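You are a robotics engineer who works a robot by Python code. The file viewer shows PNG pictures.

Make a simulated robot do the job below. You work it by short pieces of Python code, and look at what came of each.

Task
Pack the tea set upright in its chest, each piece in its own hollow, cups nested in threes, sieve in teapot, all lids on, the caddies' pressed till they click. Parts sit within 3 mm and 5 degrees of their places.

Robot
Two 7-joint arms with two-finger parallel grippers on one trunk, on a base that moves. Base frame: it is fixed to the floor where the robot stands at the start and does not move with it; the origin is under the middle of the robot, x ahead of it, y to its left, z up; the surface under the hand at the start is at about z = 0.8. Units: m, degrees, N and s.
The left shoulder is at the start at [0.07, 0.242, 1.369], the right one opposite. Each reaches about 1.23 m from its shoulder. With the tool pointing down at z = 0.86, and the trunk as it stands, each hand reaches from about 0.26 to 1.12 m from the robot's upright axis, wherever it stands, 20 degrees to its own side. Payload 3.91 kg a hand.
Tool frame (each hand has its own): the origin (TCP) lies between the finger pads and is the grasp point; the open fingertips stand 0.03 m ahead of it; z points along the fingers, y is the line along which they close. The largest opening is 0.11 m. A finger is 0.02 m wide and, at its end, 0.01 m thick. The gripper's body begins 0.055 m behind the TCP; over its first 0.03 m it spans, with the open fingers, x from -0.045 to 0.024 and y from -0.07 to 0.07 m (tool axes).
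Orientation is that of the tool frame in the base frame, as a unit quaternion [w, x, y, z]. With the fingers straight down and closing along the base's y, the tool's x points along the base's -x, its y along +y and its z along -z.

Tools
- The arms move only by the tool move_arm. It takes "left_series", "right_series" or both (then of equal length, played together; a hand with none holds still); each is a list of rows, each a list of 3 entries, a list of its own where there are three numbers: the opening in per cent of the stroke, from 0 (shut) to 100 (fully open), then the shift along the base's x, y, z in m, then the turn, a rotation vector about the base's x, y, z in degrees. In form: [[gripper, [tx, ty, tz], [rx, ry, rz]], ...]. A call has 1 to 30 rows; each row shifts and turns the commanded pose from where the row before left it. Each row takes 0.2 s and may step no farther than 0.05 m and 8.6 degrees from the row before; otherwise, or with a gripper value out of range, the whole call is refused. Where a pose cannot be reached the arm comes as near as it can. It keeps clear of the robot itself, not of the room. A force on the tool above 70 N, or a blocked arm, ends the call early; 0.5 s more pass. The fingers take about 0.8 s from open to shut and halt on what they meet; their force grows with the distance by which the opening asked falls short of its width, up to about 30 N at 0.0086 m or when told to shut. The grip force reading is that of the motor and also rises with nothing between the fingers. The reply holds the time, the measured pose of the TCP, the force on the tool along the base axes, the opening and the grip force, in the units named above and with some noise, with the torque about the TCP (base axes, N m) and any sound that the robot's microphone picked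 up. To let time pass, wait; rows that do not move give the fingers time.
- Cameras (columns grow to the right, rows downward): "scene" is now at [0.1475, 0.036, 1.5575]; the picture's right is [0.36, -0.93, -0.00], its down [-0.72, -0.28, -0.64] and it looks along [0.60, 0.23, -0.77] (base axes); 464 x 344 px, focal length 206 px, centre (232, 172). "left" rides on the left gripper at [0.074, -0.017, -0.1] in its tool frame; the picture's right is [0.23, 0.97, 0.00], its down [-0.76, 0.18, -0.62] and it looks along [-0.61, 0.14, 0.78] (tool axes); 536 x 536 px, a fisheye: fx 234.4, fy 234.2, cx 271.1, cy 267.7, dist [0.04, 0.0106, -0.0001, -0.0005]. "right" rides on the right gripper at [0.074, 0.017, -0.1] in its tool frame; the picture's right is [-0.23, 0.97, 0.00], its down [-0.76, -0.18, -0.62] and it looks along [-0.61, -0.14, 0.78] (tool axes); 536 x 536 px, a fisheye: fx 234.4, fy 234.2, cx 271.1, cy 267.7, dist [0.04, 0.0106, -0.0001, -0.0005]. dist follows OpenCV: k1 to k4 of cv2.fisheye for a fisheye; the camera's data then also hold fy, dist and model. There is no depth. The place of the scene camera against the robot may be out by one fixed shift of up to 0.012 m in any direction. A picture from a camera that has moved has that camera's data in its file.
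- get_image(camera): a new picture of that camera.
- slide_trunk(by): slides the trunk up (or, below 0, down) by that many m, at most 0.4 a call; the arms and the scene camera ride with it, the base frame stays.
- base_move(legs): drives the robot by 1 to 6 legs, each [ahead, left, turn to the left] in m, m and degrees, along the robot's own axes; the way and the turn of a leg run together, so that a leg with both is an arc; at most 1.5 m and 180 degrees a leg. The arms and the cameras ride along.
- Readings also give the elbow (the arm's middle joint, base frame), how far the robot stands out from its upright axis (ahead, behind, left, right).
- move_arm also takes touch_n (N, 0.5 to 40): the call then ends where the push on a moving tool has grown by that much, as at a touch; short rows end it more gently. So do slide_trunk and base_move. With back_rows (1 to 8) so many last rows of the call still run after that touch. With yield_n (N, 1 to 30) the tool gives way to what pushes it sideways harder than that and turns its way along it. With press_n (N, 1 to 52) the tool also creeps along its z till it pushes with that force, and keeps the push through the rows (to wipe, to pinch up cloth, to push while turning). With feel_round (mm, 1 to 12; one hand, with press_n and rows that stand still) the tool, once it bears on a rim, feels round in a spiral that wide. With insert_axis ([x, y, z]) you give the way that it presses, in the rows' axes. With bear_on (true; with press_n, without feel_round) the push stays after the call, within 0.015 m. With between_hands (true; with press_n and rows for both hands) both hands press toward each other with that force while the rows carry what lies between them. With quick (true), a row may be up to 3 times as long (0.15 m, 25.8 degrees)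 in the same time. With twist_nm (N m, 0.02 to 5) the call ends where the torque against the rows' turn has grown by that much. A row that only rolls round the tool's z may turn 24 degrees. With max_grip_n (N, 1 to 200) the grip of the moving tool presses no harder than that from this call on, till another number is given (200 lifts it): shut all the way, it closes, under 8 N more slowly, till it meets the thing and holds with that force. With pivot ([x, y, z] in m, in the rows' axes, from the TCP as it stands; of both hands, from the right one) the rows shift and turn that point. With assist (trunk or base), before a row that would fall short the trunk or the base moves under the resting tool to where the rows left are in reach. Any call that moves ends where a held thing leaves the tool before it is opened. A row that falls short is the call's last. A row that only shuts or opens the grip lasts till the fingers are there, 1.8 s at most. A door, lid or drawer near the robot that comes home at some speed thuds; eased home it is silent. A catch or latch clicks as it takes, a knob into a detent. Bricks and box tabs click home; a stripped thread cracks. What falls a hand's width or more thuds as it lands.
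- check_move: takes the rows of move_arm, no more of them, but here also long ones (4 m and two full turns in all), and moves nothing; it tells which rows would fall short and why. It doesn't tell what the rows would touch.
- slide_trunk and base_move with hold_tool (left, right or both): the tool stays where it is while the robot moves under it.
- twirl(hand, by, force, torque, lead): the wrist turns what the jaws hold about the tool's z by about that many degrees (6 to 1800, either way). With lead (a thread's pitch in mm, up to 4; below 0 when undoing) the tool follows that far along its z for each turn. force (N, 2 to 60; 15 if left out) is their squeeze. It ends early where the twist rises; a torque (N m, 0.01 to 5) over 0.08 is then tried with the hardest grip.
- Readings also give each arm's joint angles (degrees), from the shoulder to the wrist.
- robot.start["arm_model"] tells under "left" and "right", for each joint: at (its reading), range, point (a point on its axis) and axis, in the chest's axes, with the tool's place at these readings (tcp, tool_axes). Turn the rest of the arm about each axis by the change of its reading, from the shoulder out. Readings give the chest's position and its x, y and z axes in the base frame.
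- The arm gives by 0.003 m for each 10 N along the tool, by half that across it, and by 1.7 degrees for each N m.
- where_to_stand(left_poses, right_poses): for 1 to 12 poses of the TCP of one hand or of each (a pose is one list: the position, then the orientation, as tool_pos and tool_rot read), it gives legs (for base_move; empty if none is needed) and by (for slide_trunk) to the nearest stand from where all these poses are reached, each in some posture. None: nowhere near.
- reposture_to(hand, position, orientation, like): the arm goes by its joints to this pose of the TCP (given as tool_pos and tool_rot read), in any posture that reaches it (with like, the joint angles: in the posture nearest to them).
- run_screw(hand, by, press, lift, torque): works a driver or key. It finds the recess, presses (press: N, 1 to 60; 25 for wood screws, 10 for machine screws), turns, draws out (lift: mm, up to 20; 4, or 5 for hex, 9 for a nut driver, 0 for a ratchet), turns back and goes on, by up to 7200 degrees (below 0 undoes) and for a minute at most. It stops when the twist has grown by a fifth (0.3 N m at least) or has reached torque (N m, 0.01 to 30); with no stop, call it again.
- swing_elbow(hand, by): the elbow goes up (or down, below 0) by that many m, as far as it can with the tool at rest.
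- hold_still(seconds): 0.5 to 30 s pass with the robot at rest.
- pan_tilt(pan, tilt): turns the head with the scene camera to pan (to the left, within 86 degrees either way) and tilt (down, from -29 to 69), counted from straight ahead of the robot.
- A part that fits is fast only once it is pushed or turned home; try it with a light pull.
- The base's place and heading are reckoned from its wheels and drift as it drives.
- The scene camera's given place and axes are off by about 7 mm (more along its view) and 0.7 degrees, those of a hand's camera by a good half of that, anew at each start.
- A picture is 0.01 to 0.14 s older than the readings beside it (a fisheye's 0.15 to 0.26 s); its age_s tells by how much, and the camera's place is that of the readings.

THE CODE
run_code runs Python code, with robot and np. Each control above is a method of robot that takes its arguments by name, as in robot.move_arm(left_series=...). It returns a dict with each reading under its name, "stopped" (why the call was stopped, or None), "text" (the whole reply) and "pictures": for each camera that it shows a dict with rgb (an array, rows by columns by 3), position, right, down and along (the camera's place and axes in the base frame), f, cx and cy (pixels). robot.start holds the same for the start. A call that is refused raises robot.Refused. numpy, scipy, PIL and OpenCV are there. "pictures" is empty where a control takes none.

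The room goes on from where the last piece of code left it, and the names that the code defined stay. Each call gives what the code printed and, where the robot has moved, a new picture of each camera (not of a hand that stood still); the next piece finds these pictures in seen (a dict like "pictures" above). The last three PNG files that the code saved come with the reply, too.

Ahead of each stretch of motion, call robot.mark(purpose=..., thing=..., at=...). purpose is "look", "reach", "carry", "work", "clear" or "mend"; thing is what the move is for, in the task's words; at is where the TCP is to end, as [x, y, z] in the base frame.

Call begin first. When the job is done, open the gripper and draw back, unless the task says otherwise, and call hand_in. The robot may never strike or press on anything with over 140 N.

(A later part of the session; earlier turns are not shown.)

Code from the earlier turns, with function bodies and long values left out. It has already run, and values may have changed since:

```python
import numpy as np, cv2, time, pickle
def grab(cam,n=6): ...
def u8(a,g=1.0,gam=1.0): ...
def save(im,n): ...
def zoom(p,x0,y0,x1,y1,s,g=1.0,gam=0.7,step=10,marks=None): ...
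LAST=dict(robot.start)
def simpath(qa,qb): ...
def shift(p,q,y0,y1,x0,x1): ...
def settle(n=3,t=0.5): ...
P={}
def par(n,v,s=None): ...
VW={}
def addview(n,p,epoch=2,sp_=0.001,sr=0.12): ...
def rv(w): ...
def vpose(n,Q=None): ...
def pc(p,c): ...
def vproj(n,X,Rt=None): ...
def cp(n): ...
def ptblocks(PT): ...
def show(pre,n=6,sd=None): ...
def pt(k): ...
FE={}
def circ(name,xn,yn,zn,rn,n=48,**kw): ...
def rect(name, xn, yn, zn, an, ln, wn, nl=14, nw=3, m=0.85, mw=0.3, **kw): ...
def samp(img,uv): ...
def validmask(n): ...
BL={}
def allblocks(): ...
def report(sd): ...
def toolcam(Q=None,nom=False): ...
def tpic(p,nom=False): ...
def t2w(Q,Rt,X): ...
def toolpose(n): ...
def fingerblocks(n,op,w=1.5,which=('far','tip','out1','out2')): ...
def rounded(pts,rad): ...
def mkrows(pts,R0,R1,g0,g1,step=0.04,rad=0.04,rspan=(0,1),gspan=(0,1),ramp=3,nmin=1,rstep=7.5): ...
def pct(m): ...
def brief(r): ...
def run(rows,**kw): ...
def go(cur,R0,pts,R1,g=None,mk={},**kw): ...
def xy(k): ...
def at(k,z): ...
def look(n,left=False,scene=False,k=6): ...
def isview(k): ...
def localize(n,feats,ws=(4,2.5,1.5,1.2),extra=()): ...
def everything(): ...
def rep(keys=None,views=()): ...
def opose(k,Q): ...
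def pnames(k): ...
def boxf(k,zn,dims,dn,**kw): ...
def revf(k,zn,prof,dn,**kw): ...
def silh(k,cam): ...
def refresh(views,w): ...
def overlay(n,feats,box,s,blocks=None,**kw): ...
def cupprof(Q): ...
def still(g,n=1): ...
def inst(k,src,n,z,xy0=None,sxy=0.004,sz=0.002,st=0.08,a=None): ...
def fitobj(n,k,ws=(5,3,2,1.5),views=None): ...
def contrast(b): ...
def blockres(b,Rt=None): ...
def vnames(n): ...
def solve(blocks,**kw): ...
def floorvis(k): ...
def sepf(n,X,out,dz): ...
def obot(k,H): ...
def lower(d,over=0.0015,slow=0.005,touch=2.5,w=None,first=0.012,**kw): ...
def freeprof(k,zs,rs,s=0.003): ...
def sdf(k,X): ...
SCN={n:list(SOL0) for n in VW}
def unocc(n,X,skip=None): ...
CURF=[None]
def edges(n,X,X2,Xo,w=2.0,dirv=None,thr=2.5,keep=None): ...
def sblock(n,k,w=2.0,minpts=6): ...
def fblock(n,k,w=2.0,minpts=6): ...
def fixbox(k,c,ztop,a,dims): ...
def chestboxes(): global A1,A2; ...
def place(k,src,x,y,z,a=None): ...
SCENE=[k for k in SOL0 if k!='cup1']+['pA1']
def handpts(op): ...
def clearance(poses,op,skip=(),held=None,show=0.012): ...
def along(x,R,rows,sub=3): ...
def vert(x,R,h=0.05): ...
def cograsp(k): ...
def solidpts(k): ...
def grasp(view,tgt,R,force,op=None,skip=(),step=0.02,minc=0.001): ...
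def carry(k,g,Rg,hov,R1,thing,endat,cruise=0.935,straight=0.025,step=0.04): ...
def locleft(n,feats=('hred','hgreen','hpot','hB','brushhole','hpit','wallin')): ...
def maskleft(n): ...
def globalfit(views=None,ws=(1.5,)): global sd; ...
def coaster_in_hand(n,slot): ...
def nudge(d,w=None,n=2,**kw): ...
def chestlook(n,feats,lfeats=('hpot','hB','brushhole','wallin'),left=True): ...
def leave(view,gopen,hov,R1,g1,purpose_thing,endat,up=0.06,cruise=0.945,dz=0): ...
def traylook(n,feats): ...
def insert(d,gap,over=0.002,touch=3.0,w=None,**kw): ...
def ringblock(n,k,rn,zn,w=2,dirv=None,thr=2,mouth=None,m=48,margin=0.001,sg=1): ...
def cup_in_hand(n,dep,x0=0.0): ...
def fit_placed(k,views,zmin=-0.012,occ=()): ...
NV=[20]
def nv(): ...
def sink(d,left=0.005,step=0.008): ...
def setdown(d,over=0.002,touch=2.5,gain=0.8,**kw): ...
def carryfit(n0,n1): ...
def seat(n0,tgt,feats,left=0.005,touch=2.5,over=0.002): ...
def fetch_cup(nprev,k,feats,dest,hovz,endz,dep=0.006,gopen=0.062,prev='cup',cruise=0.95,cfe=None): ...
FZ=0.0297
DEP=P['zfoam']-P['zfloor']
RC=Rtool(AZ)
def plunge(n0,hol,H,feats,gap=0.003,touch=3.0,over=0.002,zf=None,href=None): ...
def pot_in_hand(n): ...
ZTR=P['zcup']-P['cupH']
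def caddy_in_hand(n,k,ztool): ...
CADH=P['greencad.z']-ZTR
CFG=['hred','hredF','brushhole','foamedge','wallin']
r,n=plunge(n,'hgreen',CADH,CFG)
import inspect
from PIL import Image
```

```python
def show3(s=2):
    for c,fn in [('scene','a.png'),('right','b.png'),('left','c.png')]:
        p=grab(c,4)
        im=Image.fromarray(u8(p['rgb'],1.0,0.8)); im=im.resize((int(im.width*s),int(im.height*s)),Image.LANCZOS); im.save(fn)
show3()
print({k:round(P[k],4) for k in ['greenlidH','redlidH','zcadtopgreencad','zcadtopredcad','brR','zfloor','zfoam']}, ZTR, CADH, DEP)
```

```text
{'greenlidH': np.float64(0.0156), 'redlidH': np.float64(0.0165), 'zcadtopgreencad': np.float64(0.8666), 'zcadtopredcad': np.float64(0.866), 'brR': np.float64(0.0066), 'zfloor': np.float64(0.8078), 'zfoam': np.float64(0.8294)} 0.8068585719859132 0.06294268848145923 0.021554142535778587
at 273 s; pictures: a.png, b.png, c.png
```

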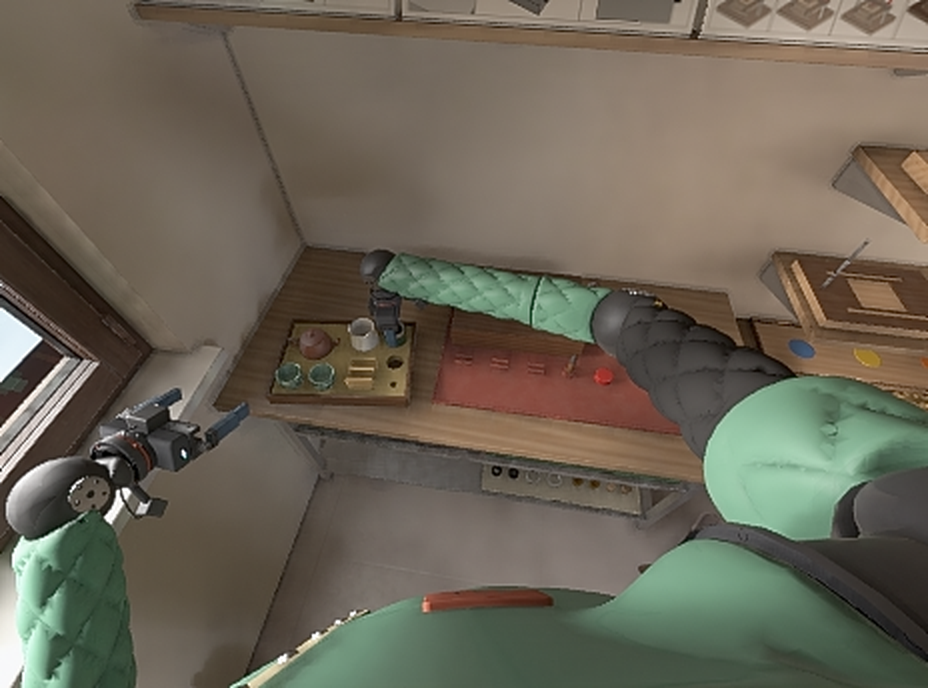

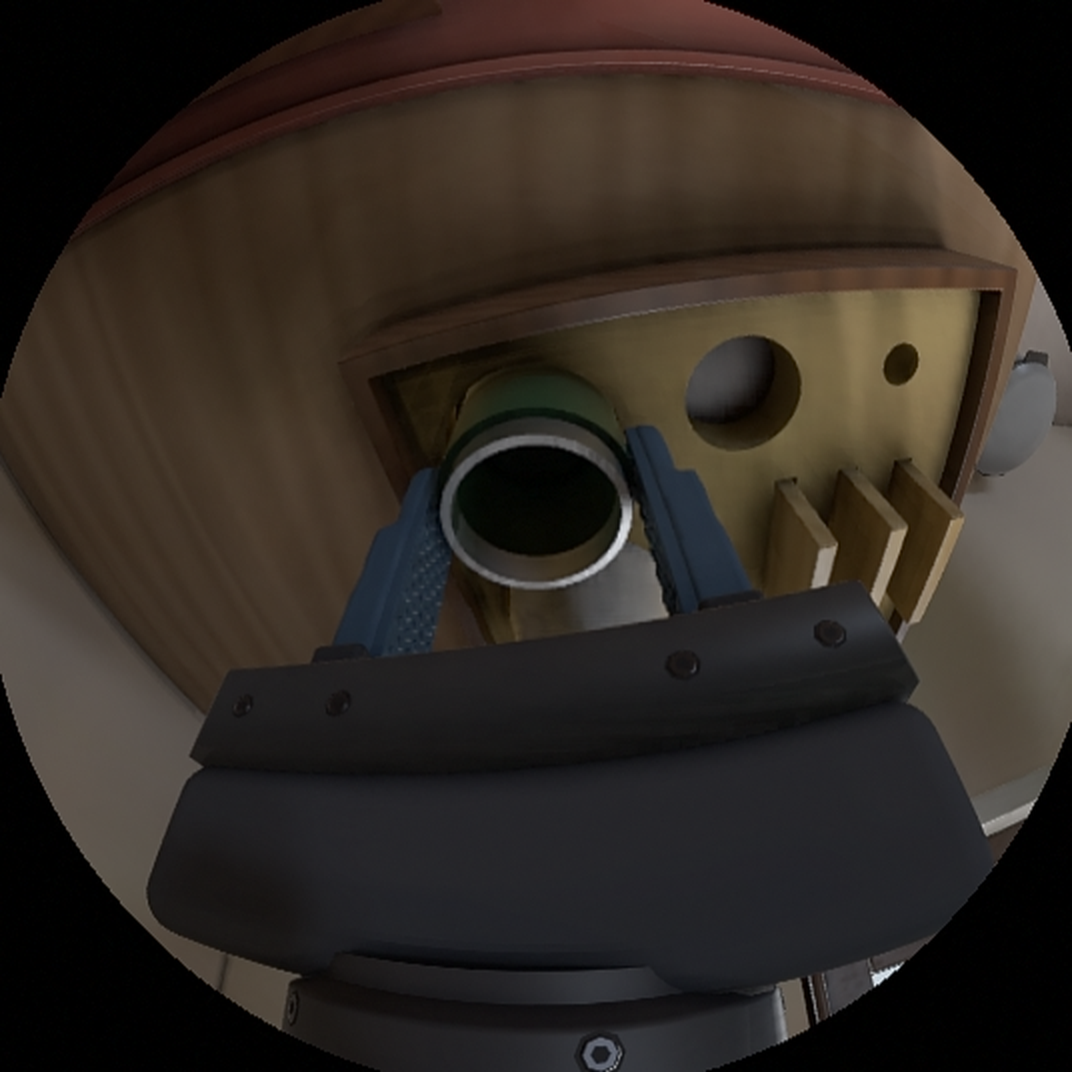

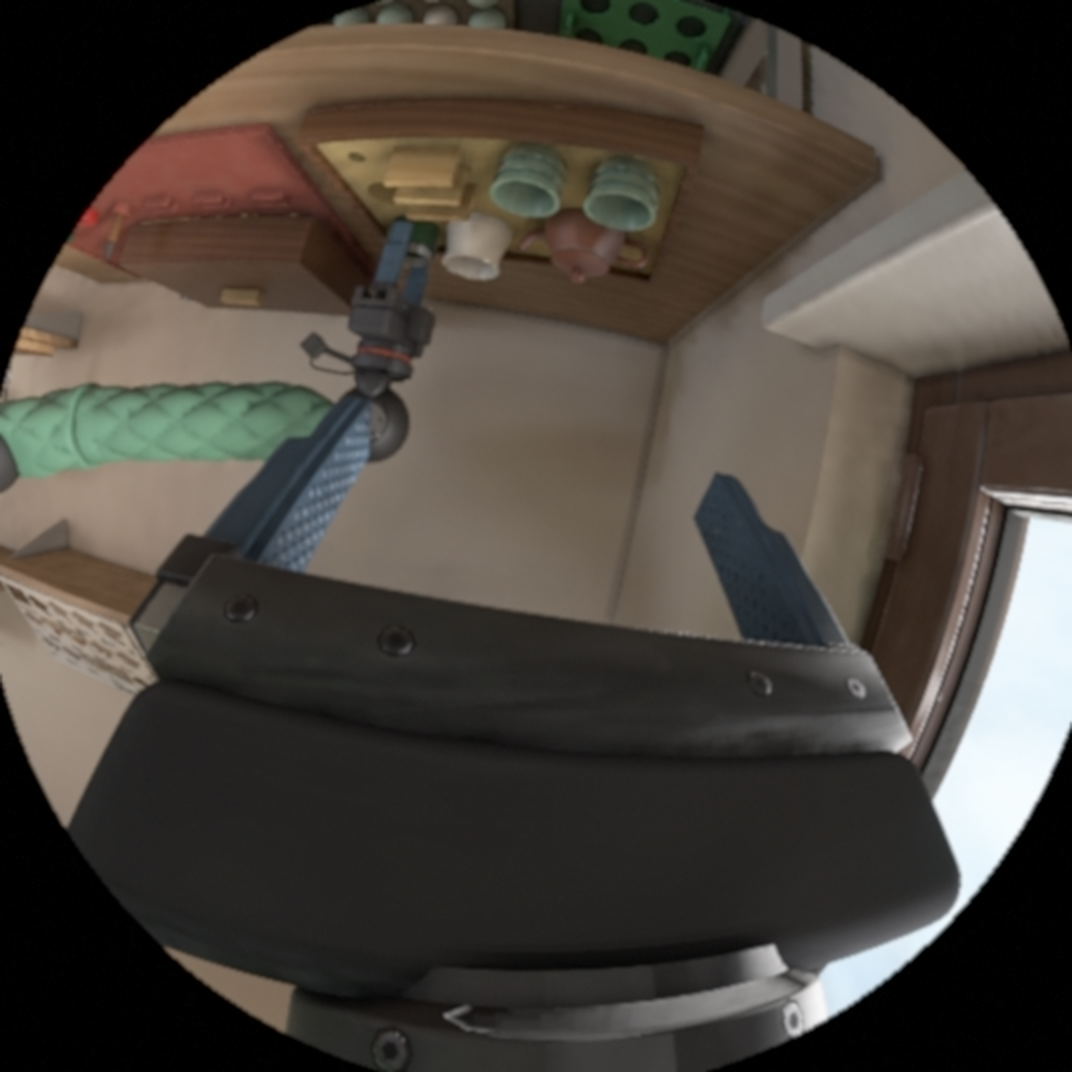

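```python
x,R=toolpose(n); print(x)
place('pgc','greencad',P['hgreen.x']-0.0007,P['hgreen.y'],P['zfloor']+CADH); SCENE.append('pgc')
zg=ZTR+0.0048+FZ
hov=at('greenlid',zg+0.04)
r=leave(n,0.065,hov,RC,0.076,('green caddy','green caddy lid'),at('greenlid',zg),cruise=0.95)
n=nv(); traylook(n,['greenlid','redlid'])
save(overlay(n,['greenlid','redlid'],(100,60,440,340),3,BL[n]),'a.png')
```

```text
[0.6473 0.4118 0.8731]
clearance mm {'pgc': 3.7, 'wl1': 6.9}
clearance mm {}
t 273.3 stop None pos [0.6473, 0.4112, 0.8727] F [-0.5, -0.6, -0.2] T [-0.03, 0.02, 0.01] open 0.065 gf 0.0 q [52.3, 19.2, -75.3, 76.1, 55.4, -82.1, -21.8] elb [0.6225, -0.0863, 1.1559] trunk [-0.912, 0.028]
   >> right_mean force: [-0.01, 0.04, 0.26]
t 278.6 stop None pos [0.8361, -0.2137, 0.8799] F [-0.3, -0.1, -0.1] T [-0.03, 0.01, -0.03] open 0.0758 gf 0.0 q [36.3, 75.6, -70.6, 97.7, 71.4, -59.3, -51.0] elb [0.5955, -0.5679, 1.3398] trunk [-0.912, 0.028]
n 63 med 0.091 rms<1.5 0.234 frac>1 0.0
R59 [-1.56  0.86 -0.57] [0.02 0.07 0.03] 
[('greenlid', 63, 0.09)]
tool [ 0.8348 -0.2127  0.8807]
at 279 s; pictures: scene, right, a.png
```

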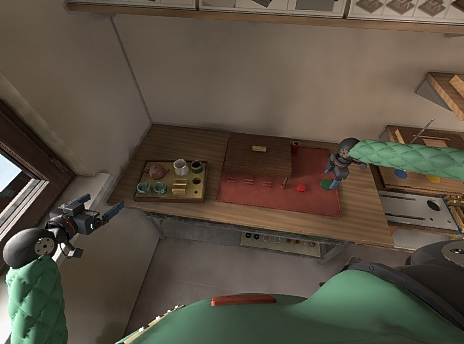

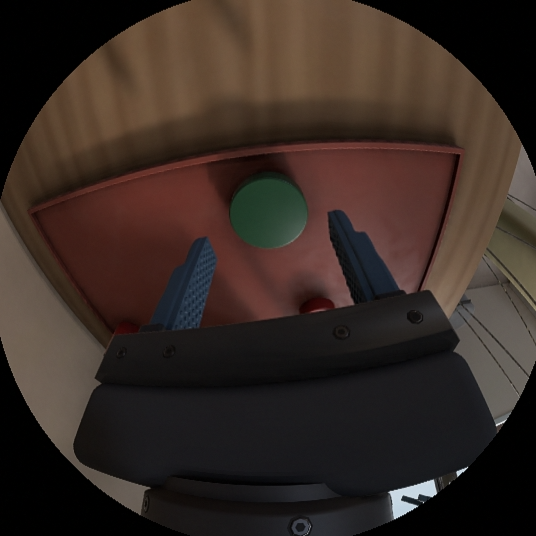

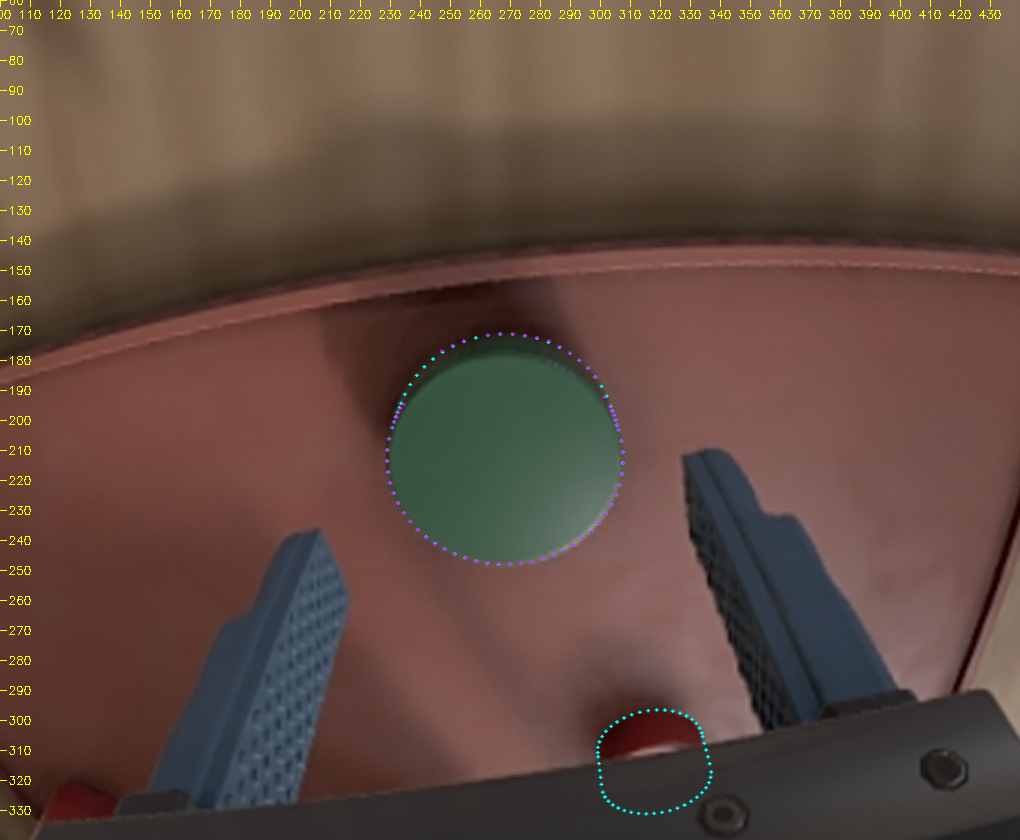

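```python
zg=ZTR+0.004+FZ
r=grasp(n,at('greenlid',zg),RC,200,skip=('tray',))
if r:
    n=nv(); traylook(n,['greenlid'])
    save(overlay(n,['greenlid'],(150,120,400,340),4,BL[n]),'a.png')
```

```text
clearance mm {'greenlid': 9.1}
t 281.0 stop None pos [0.8364, -0.2156, 0.8429] F [0.2, -0.5, -0.3] T [-0.02, -0.01, -0.01] open 0.0758 gf 0.0 q [34.6, 73.2, -71.2, 94.2, 70.4, -56.9, -51.7] elb [0.6005, -0.5573, 1.3164] trunk [-0.912, 0.028]
t 282.0 stop None pos [0.8355, -0.2153, 0.8422] F [0.3, 0.3, 0.4] T [0.0, -0.01, 0.03] open 0.0576 gf 30.2 q [34.5, 73.3, -71.1, 94.3, 70.5, -56.8, -51.8] elb [0.5976, -0.5611, 1.3202] trunk [-0.912, 0.028]
   >> right_mean force: [-0.01, 0.19, -0.07]
n 44 med 0.129 rms<1.5 0.321 frac>1 0.023
R60 [ 0.18  1.05 -1.35] [-0.01 -0.01 -0.01] 
[('greenlid', 44, 0.13)]
tool [ 0.8354 -0.2142  0.8413]
at 283 s; pictures: scene, right, a.png
```

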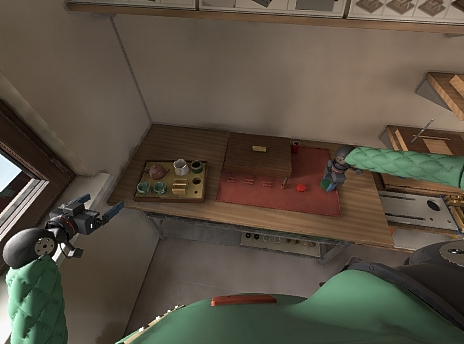

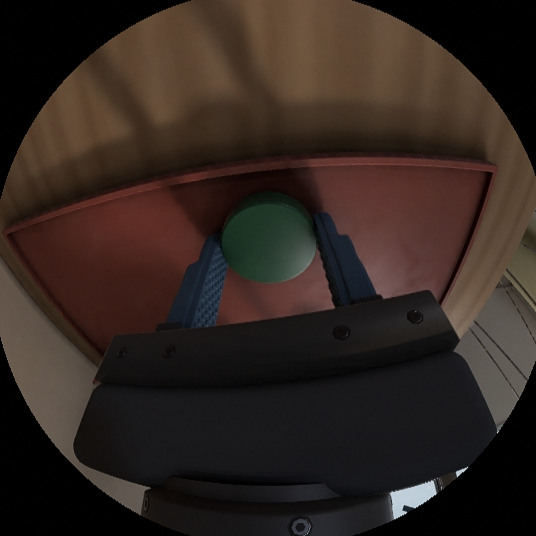

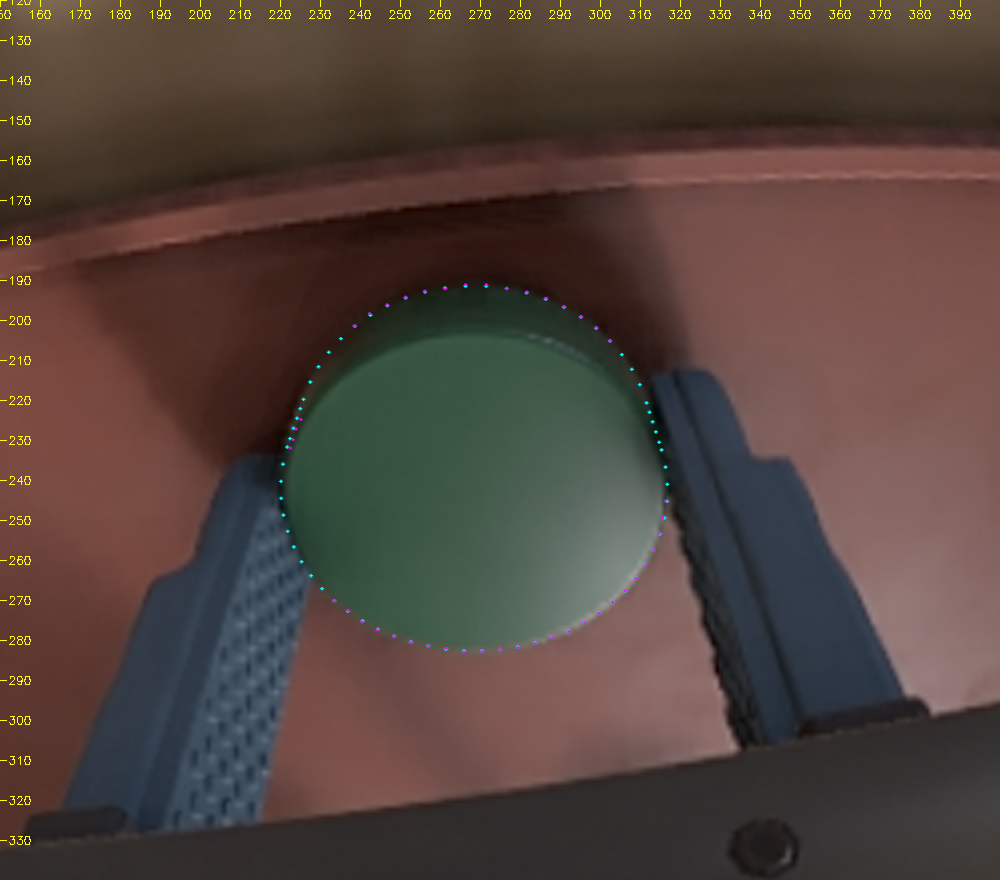

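```python
g,Rg=toolpose(n); zrel=g[2]-P['greenlid.z']; print(zrel)
hov=at('pgc',P['pgc.z']+0.014+P['greenlidH']+zrel)
r=carry('greenlid',g,Rg,hov,RC,'green caddy lid',at('pgc',P['pgc.z']+0.004+zrel),cruise=0.945,straight=0.015)
if r:
    n=nv(); chestlook(n,['hred','hredF','brushhole','foamedge','wallin'],lfeats=('brushhole','wallin','foamedge'),left=True)
    x,R=toolpose(n); inst('h','greenlid',n,x[2]-zrel,sxy=0.002,sz=0.001,st=0.01)
    B=fitobj(n,'h',(3,2,1.5),views=[n,'L'+n])
    save(overlay(n,['h','pgc'],(170,140,380,330),5,B),'a.png')
    save(overlay('L'+n,['h','pgc'],(170,85,250,165),10,B),'b.png')
```

```text
0.018172304547890872
clearance mm {'tray': 7.4}
t 284.0 stop stopped in row 6 (right hand): the held thing left the tool; the commanded pose is now the measured one pos [0.833, -0.2002, 0.9243] F [0.2, -0.7, -0.2] T [0.03, 0.0, 0.01] open 0.0041 gf 0.2 q [36.8, 77.4, -67.7, 101.7, 72.0, -62.9, -49.6] elb [0.5921, -0.5783, 1.3526] trunk [-0.912, 0.028]
   >> stopped in row 6 (right hand): the held thing left the tool; the commanded pose is now the measured one
Traceback (most recent call last):
  File "code45", line 9, in chestlook
    look(n,left=left); SCN[n]=list(SCENE); localize(n,feats,ws=(5,3,2,1.2))
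                                           ~~~~~~~~^^^^^^^^^^^^^^^^^^^^^^^^
  File "code29", line 6, in localize
    refresh([n],w); solve(BL[n],free=lambda k:k.split('.')[0]==n or k in extra,iters=4,verbose=(w==ws[-1]))
                    ~~~~~^^^^^^^^^^^^^^^^^^^^^^^^^^^^^^^^^^^^^^^^^^^^^^^^^^^^^^^^^^^^^^^^^^^^^^^^^^^^^^^^^^
  File "code33", line 22, in solve
    return _solve(blocks,**kw)
  File "code23", line 76, in solve
    if np.abs(dx).max()<2e-6: break
       ~~~~~~~~~~~~~~^^
ValueError: zero-size array to reduction operation maximum which has no identity
at 284 s; pictures: scene, right
```

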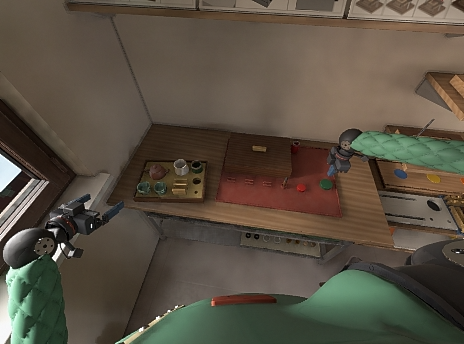

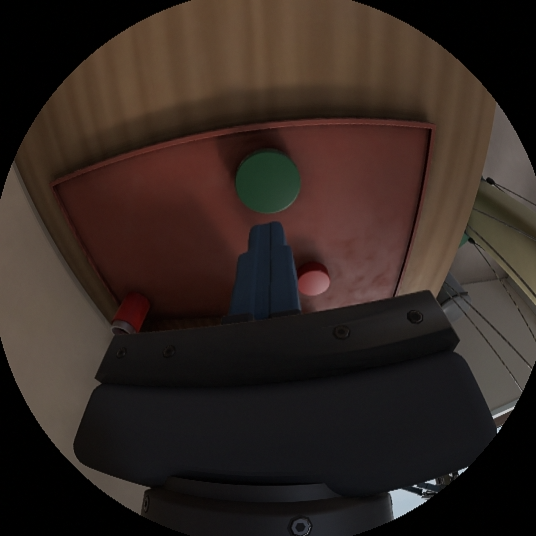

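```python
print(LAST['text'])
print(n, NV)
for k in ['R61','LR61']:
    print(k, k in VW)
SCN[n]=list(SCENE)
localize(n,['redlid','redcad'],ws=(5,3,2,1.2))
old=xy('greenlid').copy()
inst('h','greenlid',n,P['greenlid.z'],xy0=old,sxy=0.01,sz=0.001,st=0.01)
B=fitobj(n,'h',(8,5,3,2,1.5))
print('moved',(xy('h')-old)*1000)
save(overlay(n,['h','redlid','greenlid'],(200,120,360,320),5,B),'a.png')
save(zoom(VW['R60']['p'],190,175,370,300,6,gam=0.5),'b.png')
save(zoom(VW['R59']['p'],160,160,400,330,5,gam=0.5),'c.png')
```

```text
time_s: 284.5
left_tool_pos: [0.2392, 0.4835, 1.0959]
left_tool_rot: [0.496, -0.083, 0.863, 0.048]
left_wrist_force: [-0.4, 0.8, -1.0]
left_mean force: [-0.13, -0.08, 0.3]
left_torque: [0.0, 0.03, -0.01]
left_opening: 0.1098
left_grip_force: 0.1
left_joint angles: [-20.1, 11.9, 14.8, 140.3, 43.1, -66.4, -23.8]
left_elbow: [-0.2782, 0.1792, 0.9601]
right_tool_pos: [0.8306, -0.1996, 0.9245]
right_tool_rot: [0.001, 0.831, -0.556, 0.002]
right_wrist_force: [0.2, -0.5, -1.2]
right_mean force: [-0.18, 0.61, 0.08]
right_torque: [0.02, -0.01, 0.0]
right_opening: 0.0
right_grip_force: 21.1
right_joint angles: [36.9, 77.3, -67.8, 101.7, 71.9, -63.2, -49.4]
right_elbow: [0.5921, -0.5783, 1.3526]
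trunk travel left (down, up): [-0.912, 0.028]
robot x, y, heading: [-0.0026, -0.067, 36.6]
stands out: [0.654, 0.27, 0.439, 0.849]
chest position: [0.0085, -0.0678, 1.4659]
chest axes: [[0.8026, 0.5965, -0.0041], [-0.5965, 0.8026, 0.0027], [0.0049, 0.0003, 1.0]]
head pan, tilt: [-12.9, 52.1]
stops so far: 1
R61 [61]
R61 True
LR61 True
n 81 med 0.15 rms<1.5 0.337 frac>1 0.012
R61 [-0.31 -0.27  0.74] [ 0.02  0.01 -0.01] 
[('redlid', 38, 0.18), ('redcad', 43, 0.11)]
n 64 med 0.099 rms<1.5 0.344 frac>1 0.031
h top [ 0.8337 -0.2107  0.8232] tilt [ 0.0527 -0.0513] in tool [ 11.2363   1.0691 102.694 ] sd {'h.x': 0.11, 'h.y': 0.21, 'h.z': 0.42, 'h.a': 30.0, 'h.rx': 9.65, 'h.ry': 8.87}
moved [-1.6654  3.518 ]
at 284 s; pictures: a.png, b.png, c.png
```

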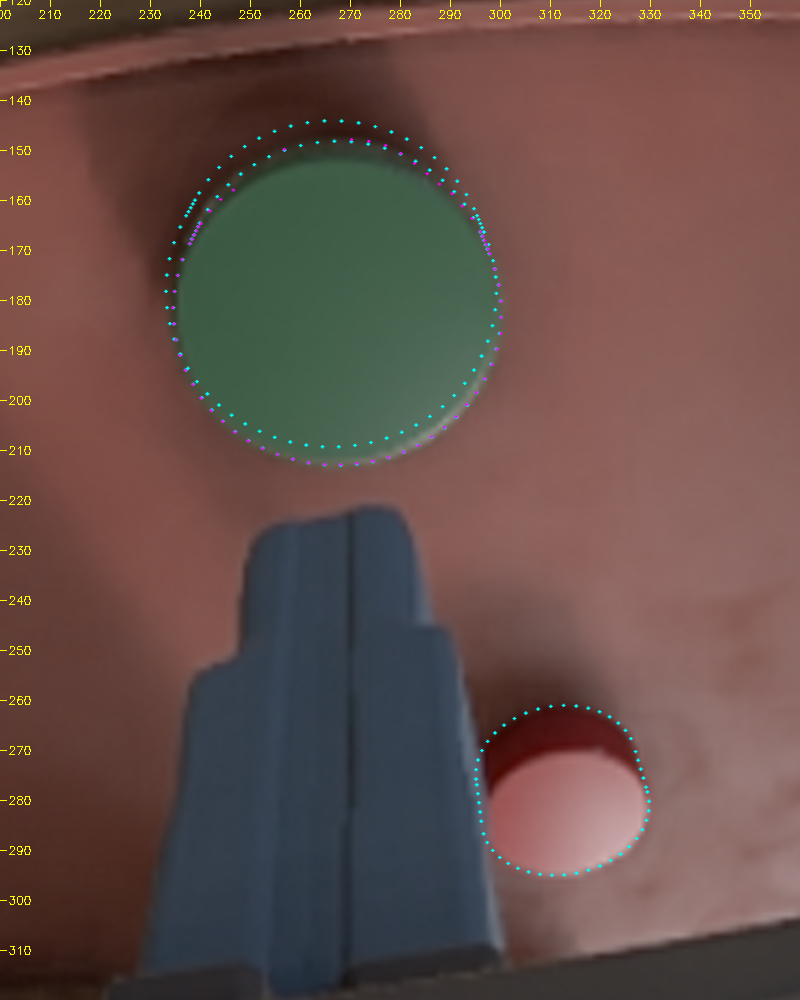

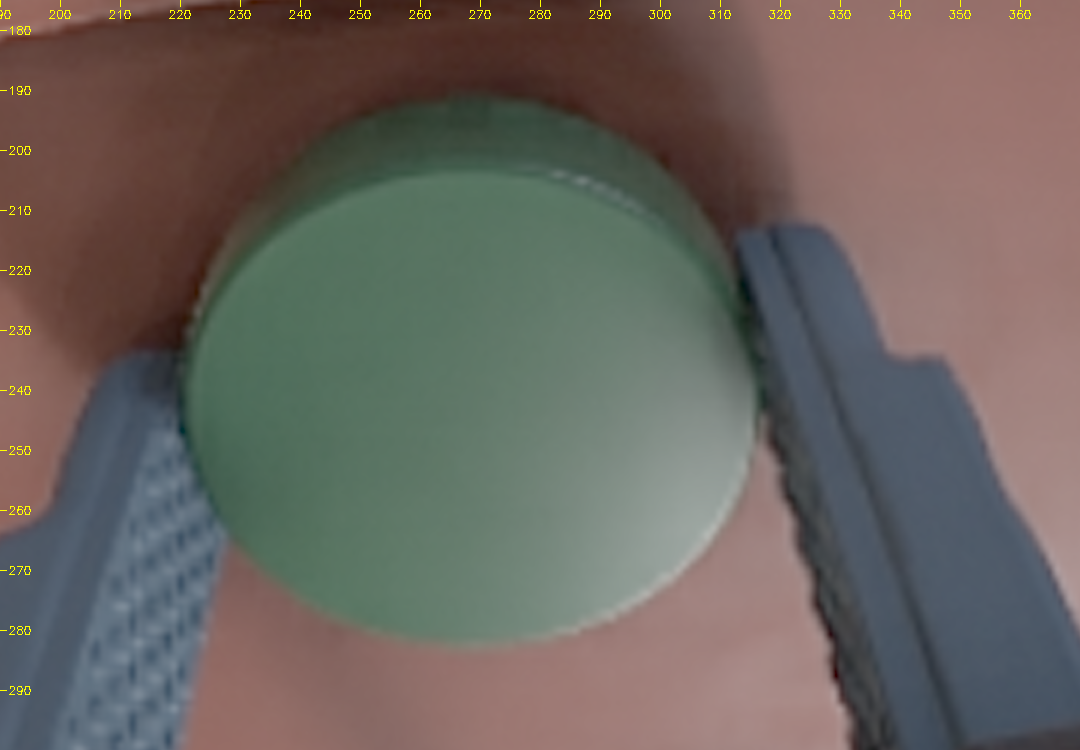

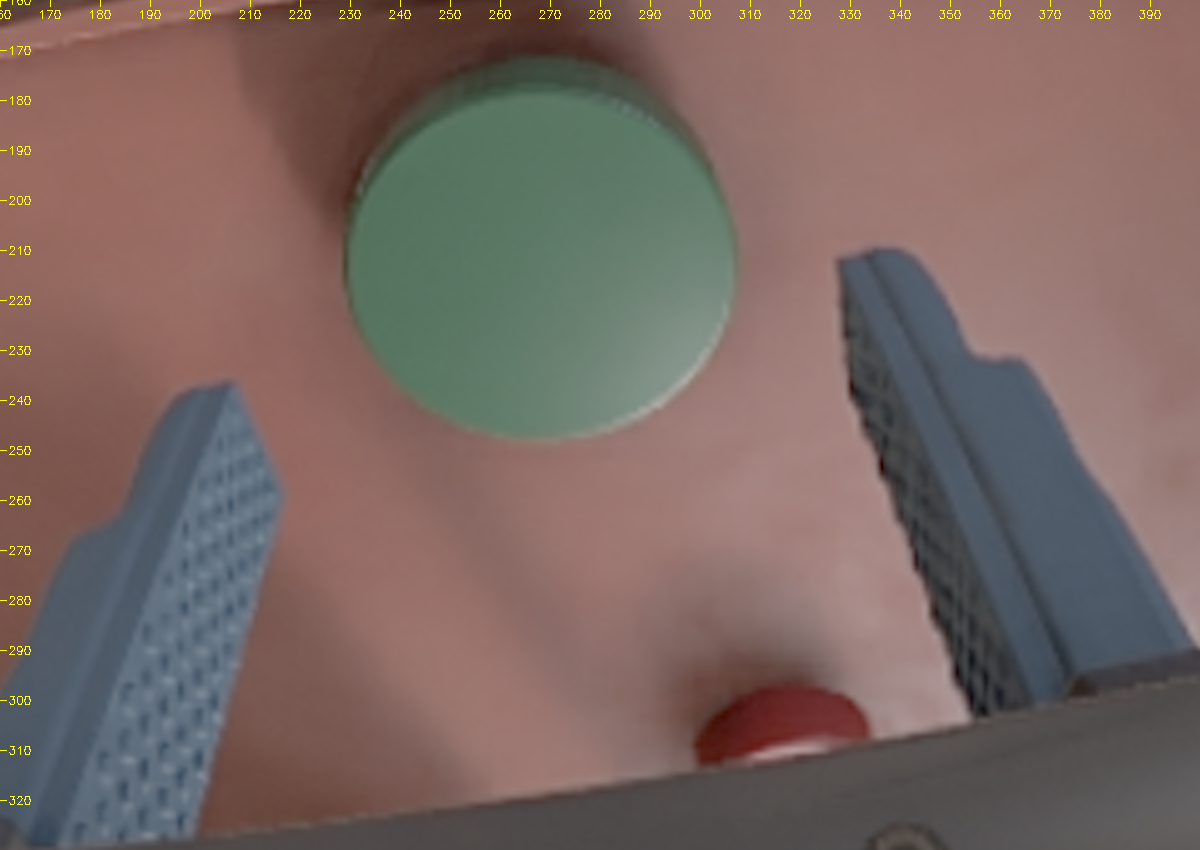

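```python
P['greenlid.x'],P['greenlid.y']=P['h.x'],P['h.y']
if 'greenlid' not in SCENE: SCENE.append('greenlid')
x,R=toolpose(n); zg=ZTR+0.0025+FZ; hov=at('greenlid',zg+0.024)
robot.mark(purpose='mend',thing='green caddy lid',at=at('greenlid',zg).tolist())
rows=mkrows([x,hov+[0,0,0.02],hov],R,RC,0,pct(0.076),step=0.016,rad=0.015,gspan=(0,0.5),ramp=2)
for r_ in rows: r_[0]=pct(0.076)
print(len(rows)); clearance(along(x,R,rows)[6:],0.076)
r=run(rows)
n=nv(); traylook(n,['greenlid'])
x,R=toolpose(n); print((at('greenlid',zg)-x)*1000)
save(overlay(n,['greenlid'],(150,120,400,340),4,BL[n]),'a.png')
```

```text
7
clearance mm {}
t 286.4 stop None pos [0.8362, -0.2119, 0.8619] F [0.1, -0.3, 1.3] T [-0.01, 0.0, 0.0] open 0.0757 gf 0.0 q [33.8, 74.2, -68.8, 96.2, 70.3, -58.5, -51.2] elb [0.5965, -0.5647, 1.3245] trunk [-0.912, 0.028]
n 62 med 0.123 rms<1.5 0.227 frac>1 0.016
R62 [-0.86  0.47 -1.21] [-0.02  0.04  0.02] 
[('greenlid', 62, 0.12)]
tool [ 0.8343 -0.2111  0.8619]
[ -0.6275   0.4476 -22.854 ]
at 287 s; pictures: scene, right, a.png
```

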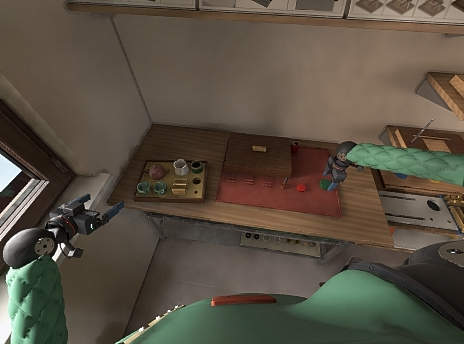

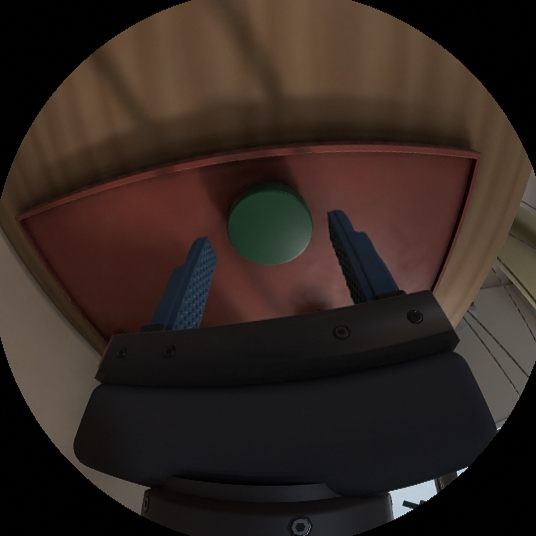

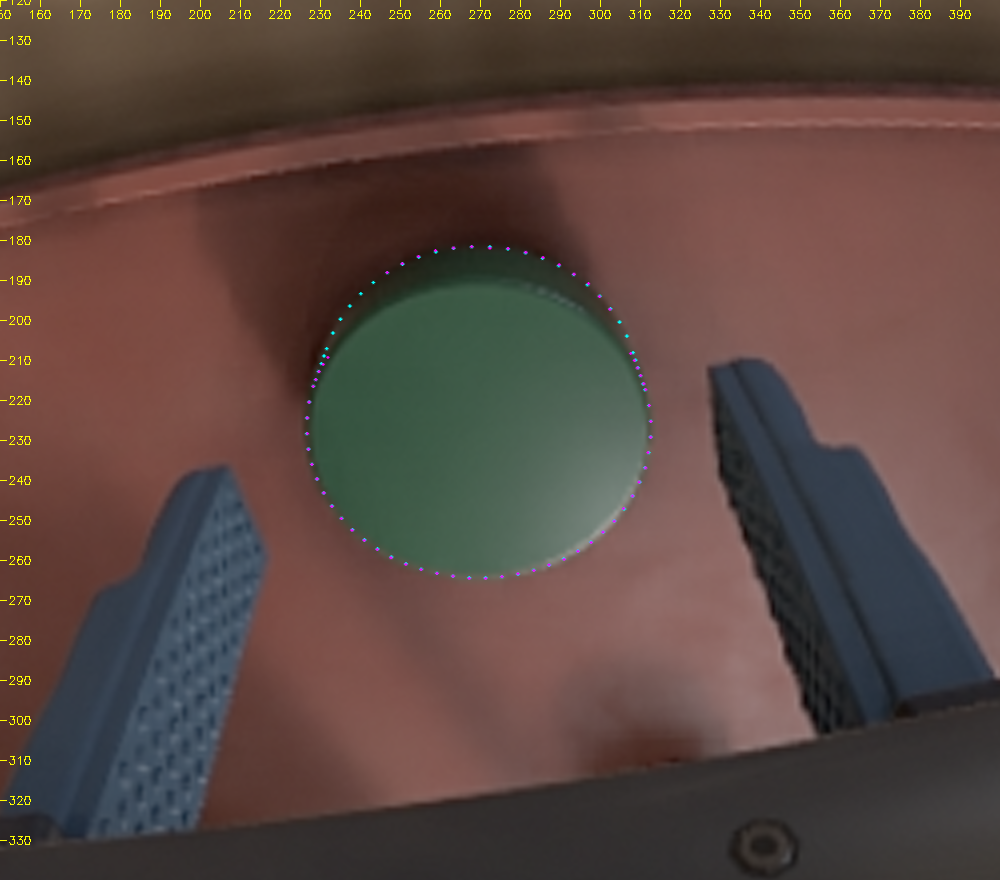

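```python
zg=ZTR+0.002+FZ
r=grasp(n,at('greenlid',zg),RC,16,skip=('tray',),step=0.012)
if r:
    n=nv(); traylook(n,['greenlid']); n0=n
    x,R=toolpose(n); rel0=(at('greenlid',P['greenlid.z'])-x)@R; print('in tool',rel0*1000)
    r=run([[0,[0,0,0.003],[0,0,0]],[0,[0,0,0.005],[0,0,0]],[0,[0,0,0.004],[0,0,0]]])
    n=nv(); look(n); SCN[n]=list(SCENE)
    x,R=toolpose(n); inst('h','greenlid',n,x[2]-rel0[2],sxy=0.003,sz=0.004,st=0.05); B=fitobj(n,'h',(5,3,2,1.5))
    print(LAST['right_opening'],LAST['right_mean force'])
    a=zoom(VW[n0]['p'],190,170,370,310,3.2,gam=0.5); b=zoom(VW[n]['p'],190,170,370,310,3.2,gam=0.5)
    save(np.hstack([a,b]),'a.png')
```

```text
clearance mm {'greenlid': 8.9}
t 287.8 stop None pos [0.8341, -0.2116, 0.8376] F [-0.3, 0.1, -0.8] T [0.02, 0.04, -0.04] open 0.0757 gf 0.1 q [32.9, 72.7, -69.2, 94.2, 69.7, -57.3, -51.7] elb [0.5968, -0.5564, 1.3122] trunk [-0.912, 0.028]
t 289.2 stop None pos [0.8337, -0.2112, 0.8377] F [-0.5, 0.3, -0.4] T [-0.01, -0.02, 0.01] open 0.0572 gf 14.8 q [32.8, 72.8, -69.1, 94.3, 69.7, -57.0, -51.7] elb [0.5994, -0.5539, 1.3117] trunk [-0.912, 0.028]
   >> right_mean force: [0.03, 0.1, 0.1]
n 41 med 0.09 rms<1.5 0.242 frac>1 0.0
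R63 [ 0.56 -0.48 -1.39] [-0.06 -0.02 -0.01] 
[('greenlid', 41, 0.09)]
tool [ 0.8333 -0.2101  0.8381]
in tool [ 0.7508 -0.0246 14.9984]
t 290.8 stop None pos [0.8347, -0.211, 0.8496] F [0.0, -0.3, -0.5] T [-0.02, 0.0, 0.01] open 0.0572 gf 14.3 q [33.1, 73.6, -68.7, 95.3, 70.0, -57.7, -51.6] elb [0.5952, -0.5622, 1.3211] trunk [-0.912, 0.028]
n 44 med 0.05 rms<1.5 0.214 frac>1 0.023
h top [ 0.8338 -0.2122  0.8351] tilt [ 1.0971 -0.1052] in tool [ 0.6403  0.0751 15.4549] sd {'h.x': 0.16, 'h.y': 0.15, 'h.z': 0.44, 'h.a': 30.0, 'h.rx': 16.42, 'h.ry': 12.94}
0.0572 [-0.33, -0.05, -0.02]
at 291 s; pictures: scene, right, a.png
```

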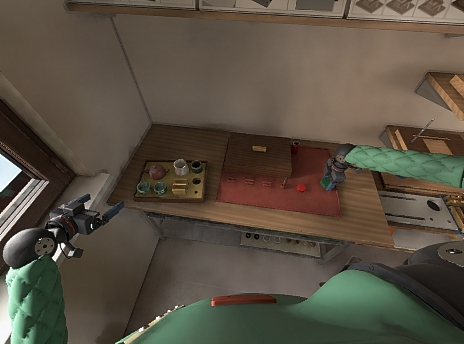

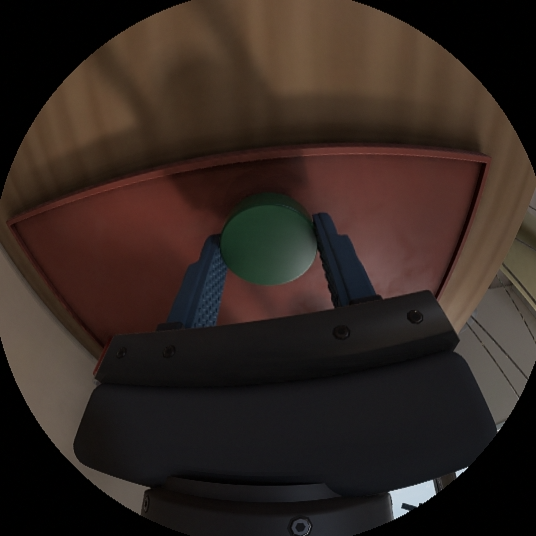

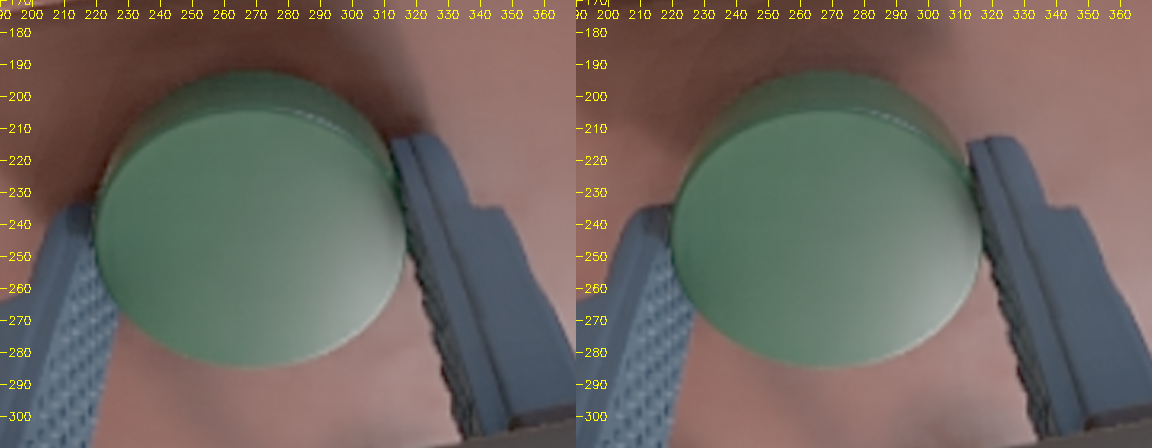

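```python
g,Rg=toolpose(n); zrel=0.0151
P['greenlid.x'],P['greenlid.y'],P['greenlid.z']=g[0],g[1],g[2]-zrel
hov=at('pgc',P['pgc.z']+0.014+0.016+zrel)
r=carry('greenlid',g,Rg,hov,RC,'green caddy lid',at('pgc',P['pgc.z']+0.004+zrel),cruise=0.942,straight=0.01,step=0.036)
if r and not r['stopped']:
    n=nv(); chestlook(n,['hred','hredF','brushhole','foamedge','wallin'],lfeats=('brushhole','wallin','foamedge'),left=True)
    x,R=toolpose(n); inst('h','greenlid',n,x[2]-zrel,sxy=0.002,sz=0.001,st=0.01)
    B=fitobj(n,'h',(3,2,1.5),views=[n,'L'+n])
    save(overlay(n,['h','pgc'],(170,140,380,330),5,B),'a.png')
    save(overlay('L'+n,['h','pgc'],(170,85,250,165),10,B),'b.png')
```

```text
clearance mm {}
t 297.0 stop None pos [0.6471, 0.4121, 0.9136] F [-1.0, 0.1, 0.2] T [-0.01, 0.01, 0.03] open 0.0572 gf 14.3 q [52.8, 20.0, -72.7, 79.8, 55.3, -86.5, -20.6] elb [0.6306, -0.0906, 1.1623] trunk [-0.912, 0.028]
n 117 med 0.09 rms<1.5 0.277 frac>1 0.017
R65 [-0.13 -0.23  0.59] [-0.04  0.05 -0.07] 
[('hred', 51, 0.08), ('hredF', 16, 0.1), ('brushhole', 19, 0.06), ('foamedge', 19, 0.1), ('wallin', 12, 0.63)]
n 101 med 0.072 rms<1.5 0.166 frac>1 0.0
LR65 [-0.59  0.3  -0.35] [0.09 0.02 0.04] 
[('brushhole', 19, 0.19), ('wallin', 37, 0.08), ('foamedge', 45, 0.06)]
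n 42 med 0.112 rms<1.5 0.217 frac>1 0.0
h top [0.6473 0.4097 0.9004] tilt [-0.0614 -0.0554] in tool [ 1.0351  0.3806 14.8825] sd {'h.x': 0.16, 'h.y': 0.2, 'h.z': 0.29, 'h.a': 30.0, 'h.rx': 9.28, 'h.ry': 8.52}
at 298 s; pictures: scene, right, a.png, b.png
```

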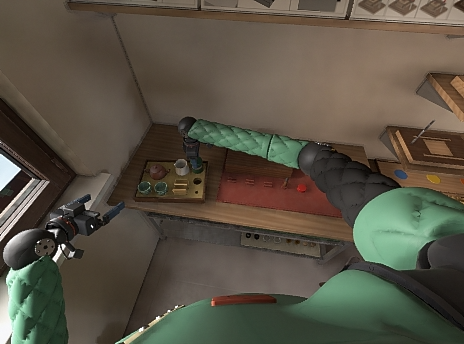

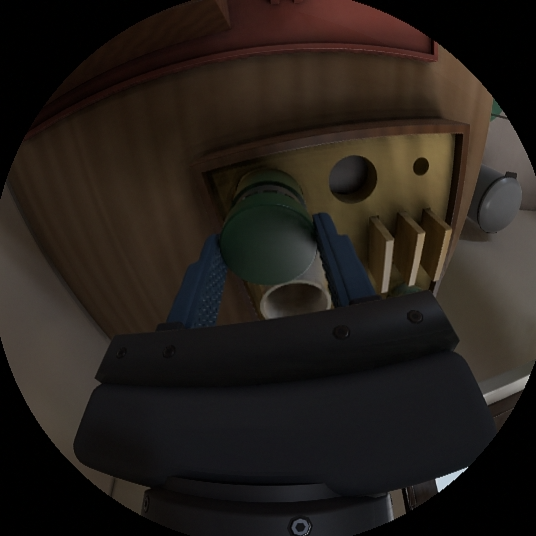

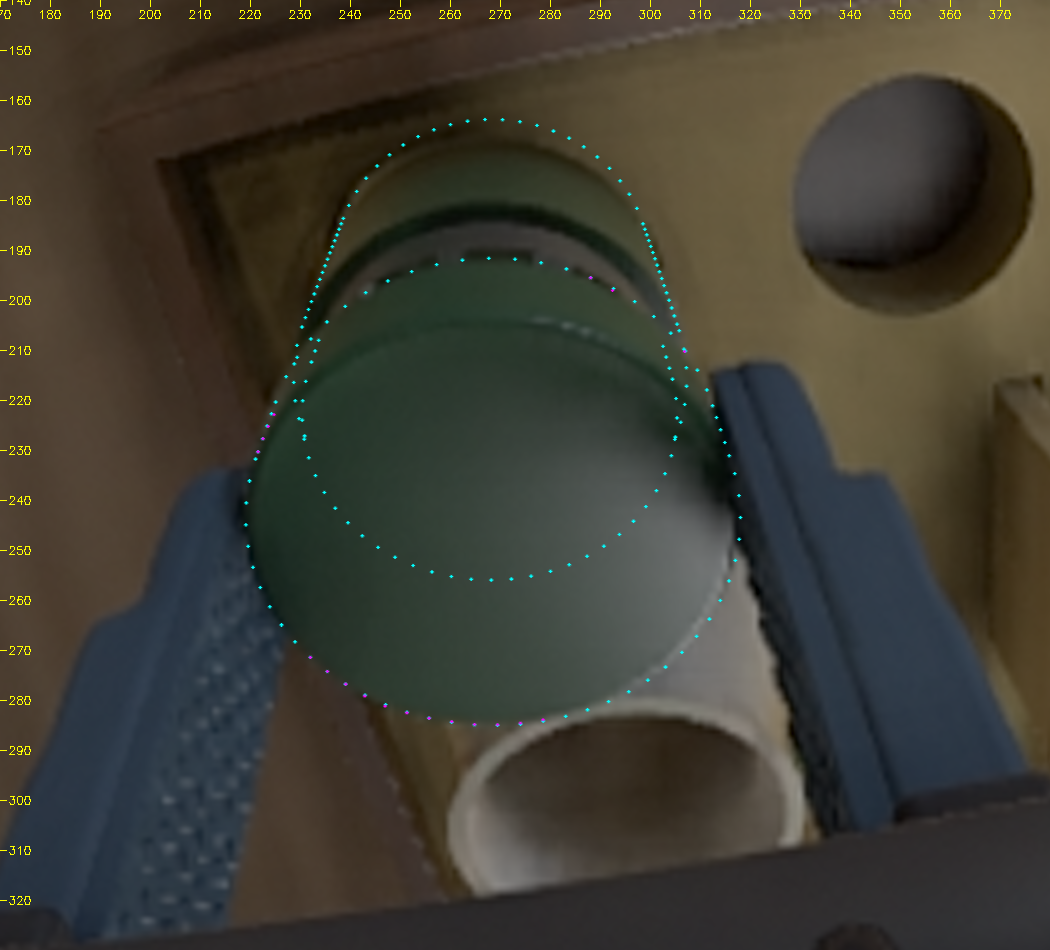

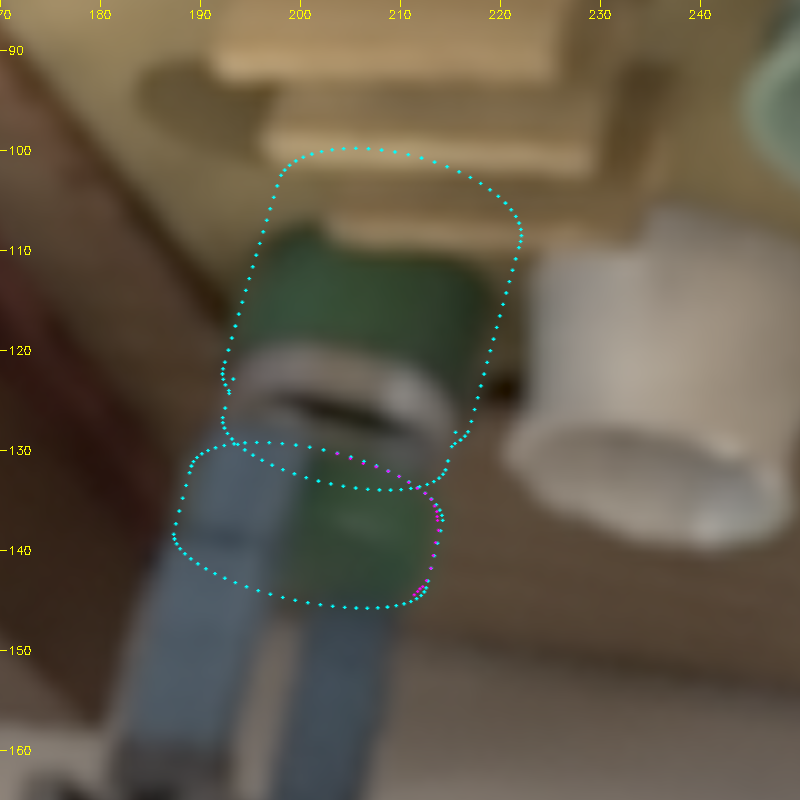

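```python
def arcblock(n,k,rn,zn,w,dirv,thr=3,half=65,m=40):
    """the camera-side arc of a ring of the standing piece k"""
    c=vpose(n)[1]; a0=np.arctan2(c[1]-P[k+'.y'],c[0]-P[k+'.x']); th=a0+np.radians(np.linspace(-half,half,m))
    def pts(Q,th,dr=0):
        R,t=opose(k,Q); z=0 if zn is None else -Q[zn]
        return np.stack([(Q[rn]+dr)*np.cos(th),(Q[rn]+dr)*np.sin(th),0*th+z],1)@R.T+t
    CURF[0]=k
    try: ok,uv,nr,st=edges(n,pts(P,th),pts(P,th+1e-3),pts(P,th,1e-4),w,dirv,thr,np.ones(m,bool))
    finally: CURF[0]=None
    if ok.sum()<6: return None
    return dict(view=n,names=pnames(k)+[rn]+([zn] if zn else []),fn=(lambda Q,Rt,tt=th[ok]:pts(Q,tt)),uv=uv[ok],nrm=nr[ok],sig=0.5,c=0.35,f=k+'arc')
b1=arcblock(n,'pgc','greencad.r','greencad.hn',2,(1,1,1))
b2=arcblock(n,'pgc','greencad.rb','greencad.hn',2,None)
for b in (b1,b2):
    if b: print(np.round(blockres(b),2))
save(overlay(n,[],(215,160,325,230),9,[b for b in (b1,b2) if b],gam=0.5),'a.png')
```

```text
[ 0.26  0.19 -0.14  0.08 -0.23 -0.29 -0.08 -0.1  -0.2  -0.13 -0.08 -0.01  0.17  0.13 -0.06 -0.06 -0.23 -0.13  0.15 -0.04 -0.   -0.13  0.04 -0.    0.2   0.26
  0.19  0.19  0.13 -0.12 -0.12  0.1  -0.04  0.04  0.05  0.11  0.12  0.3  -0.87 -0.19]
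at 298 s; pictures: a.png
```

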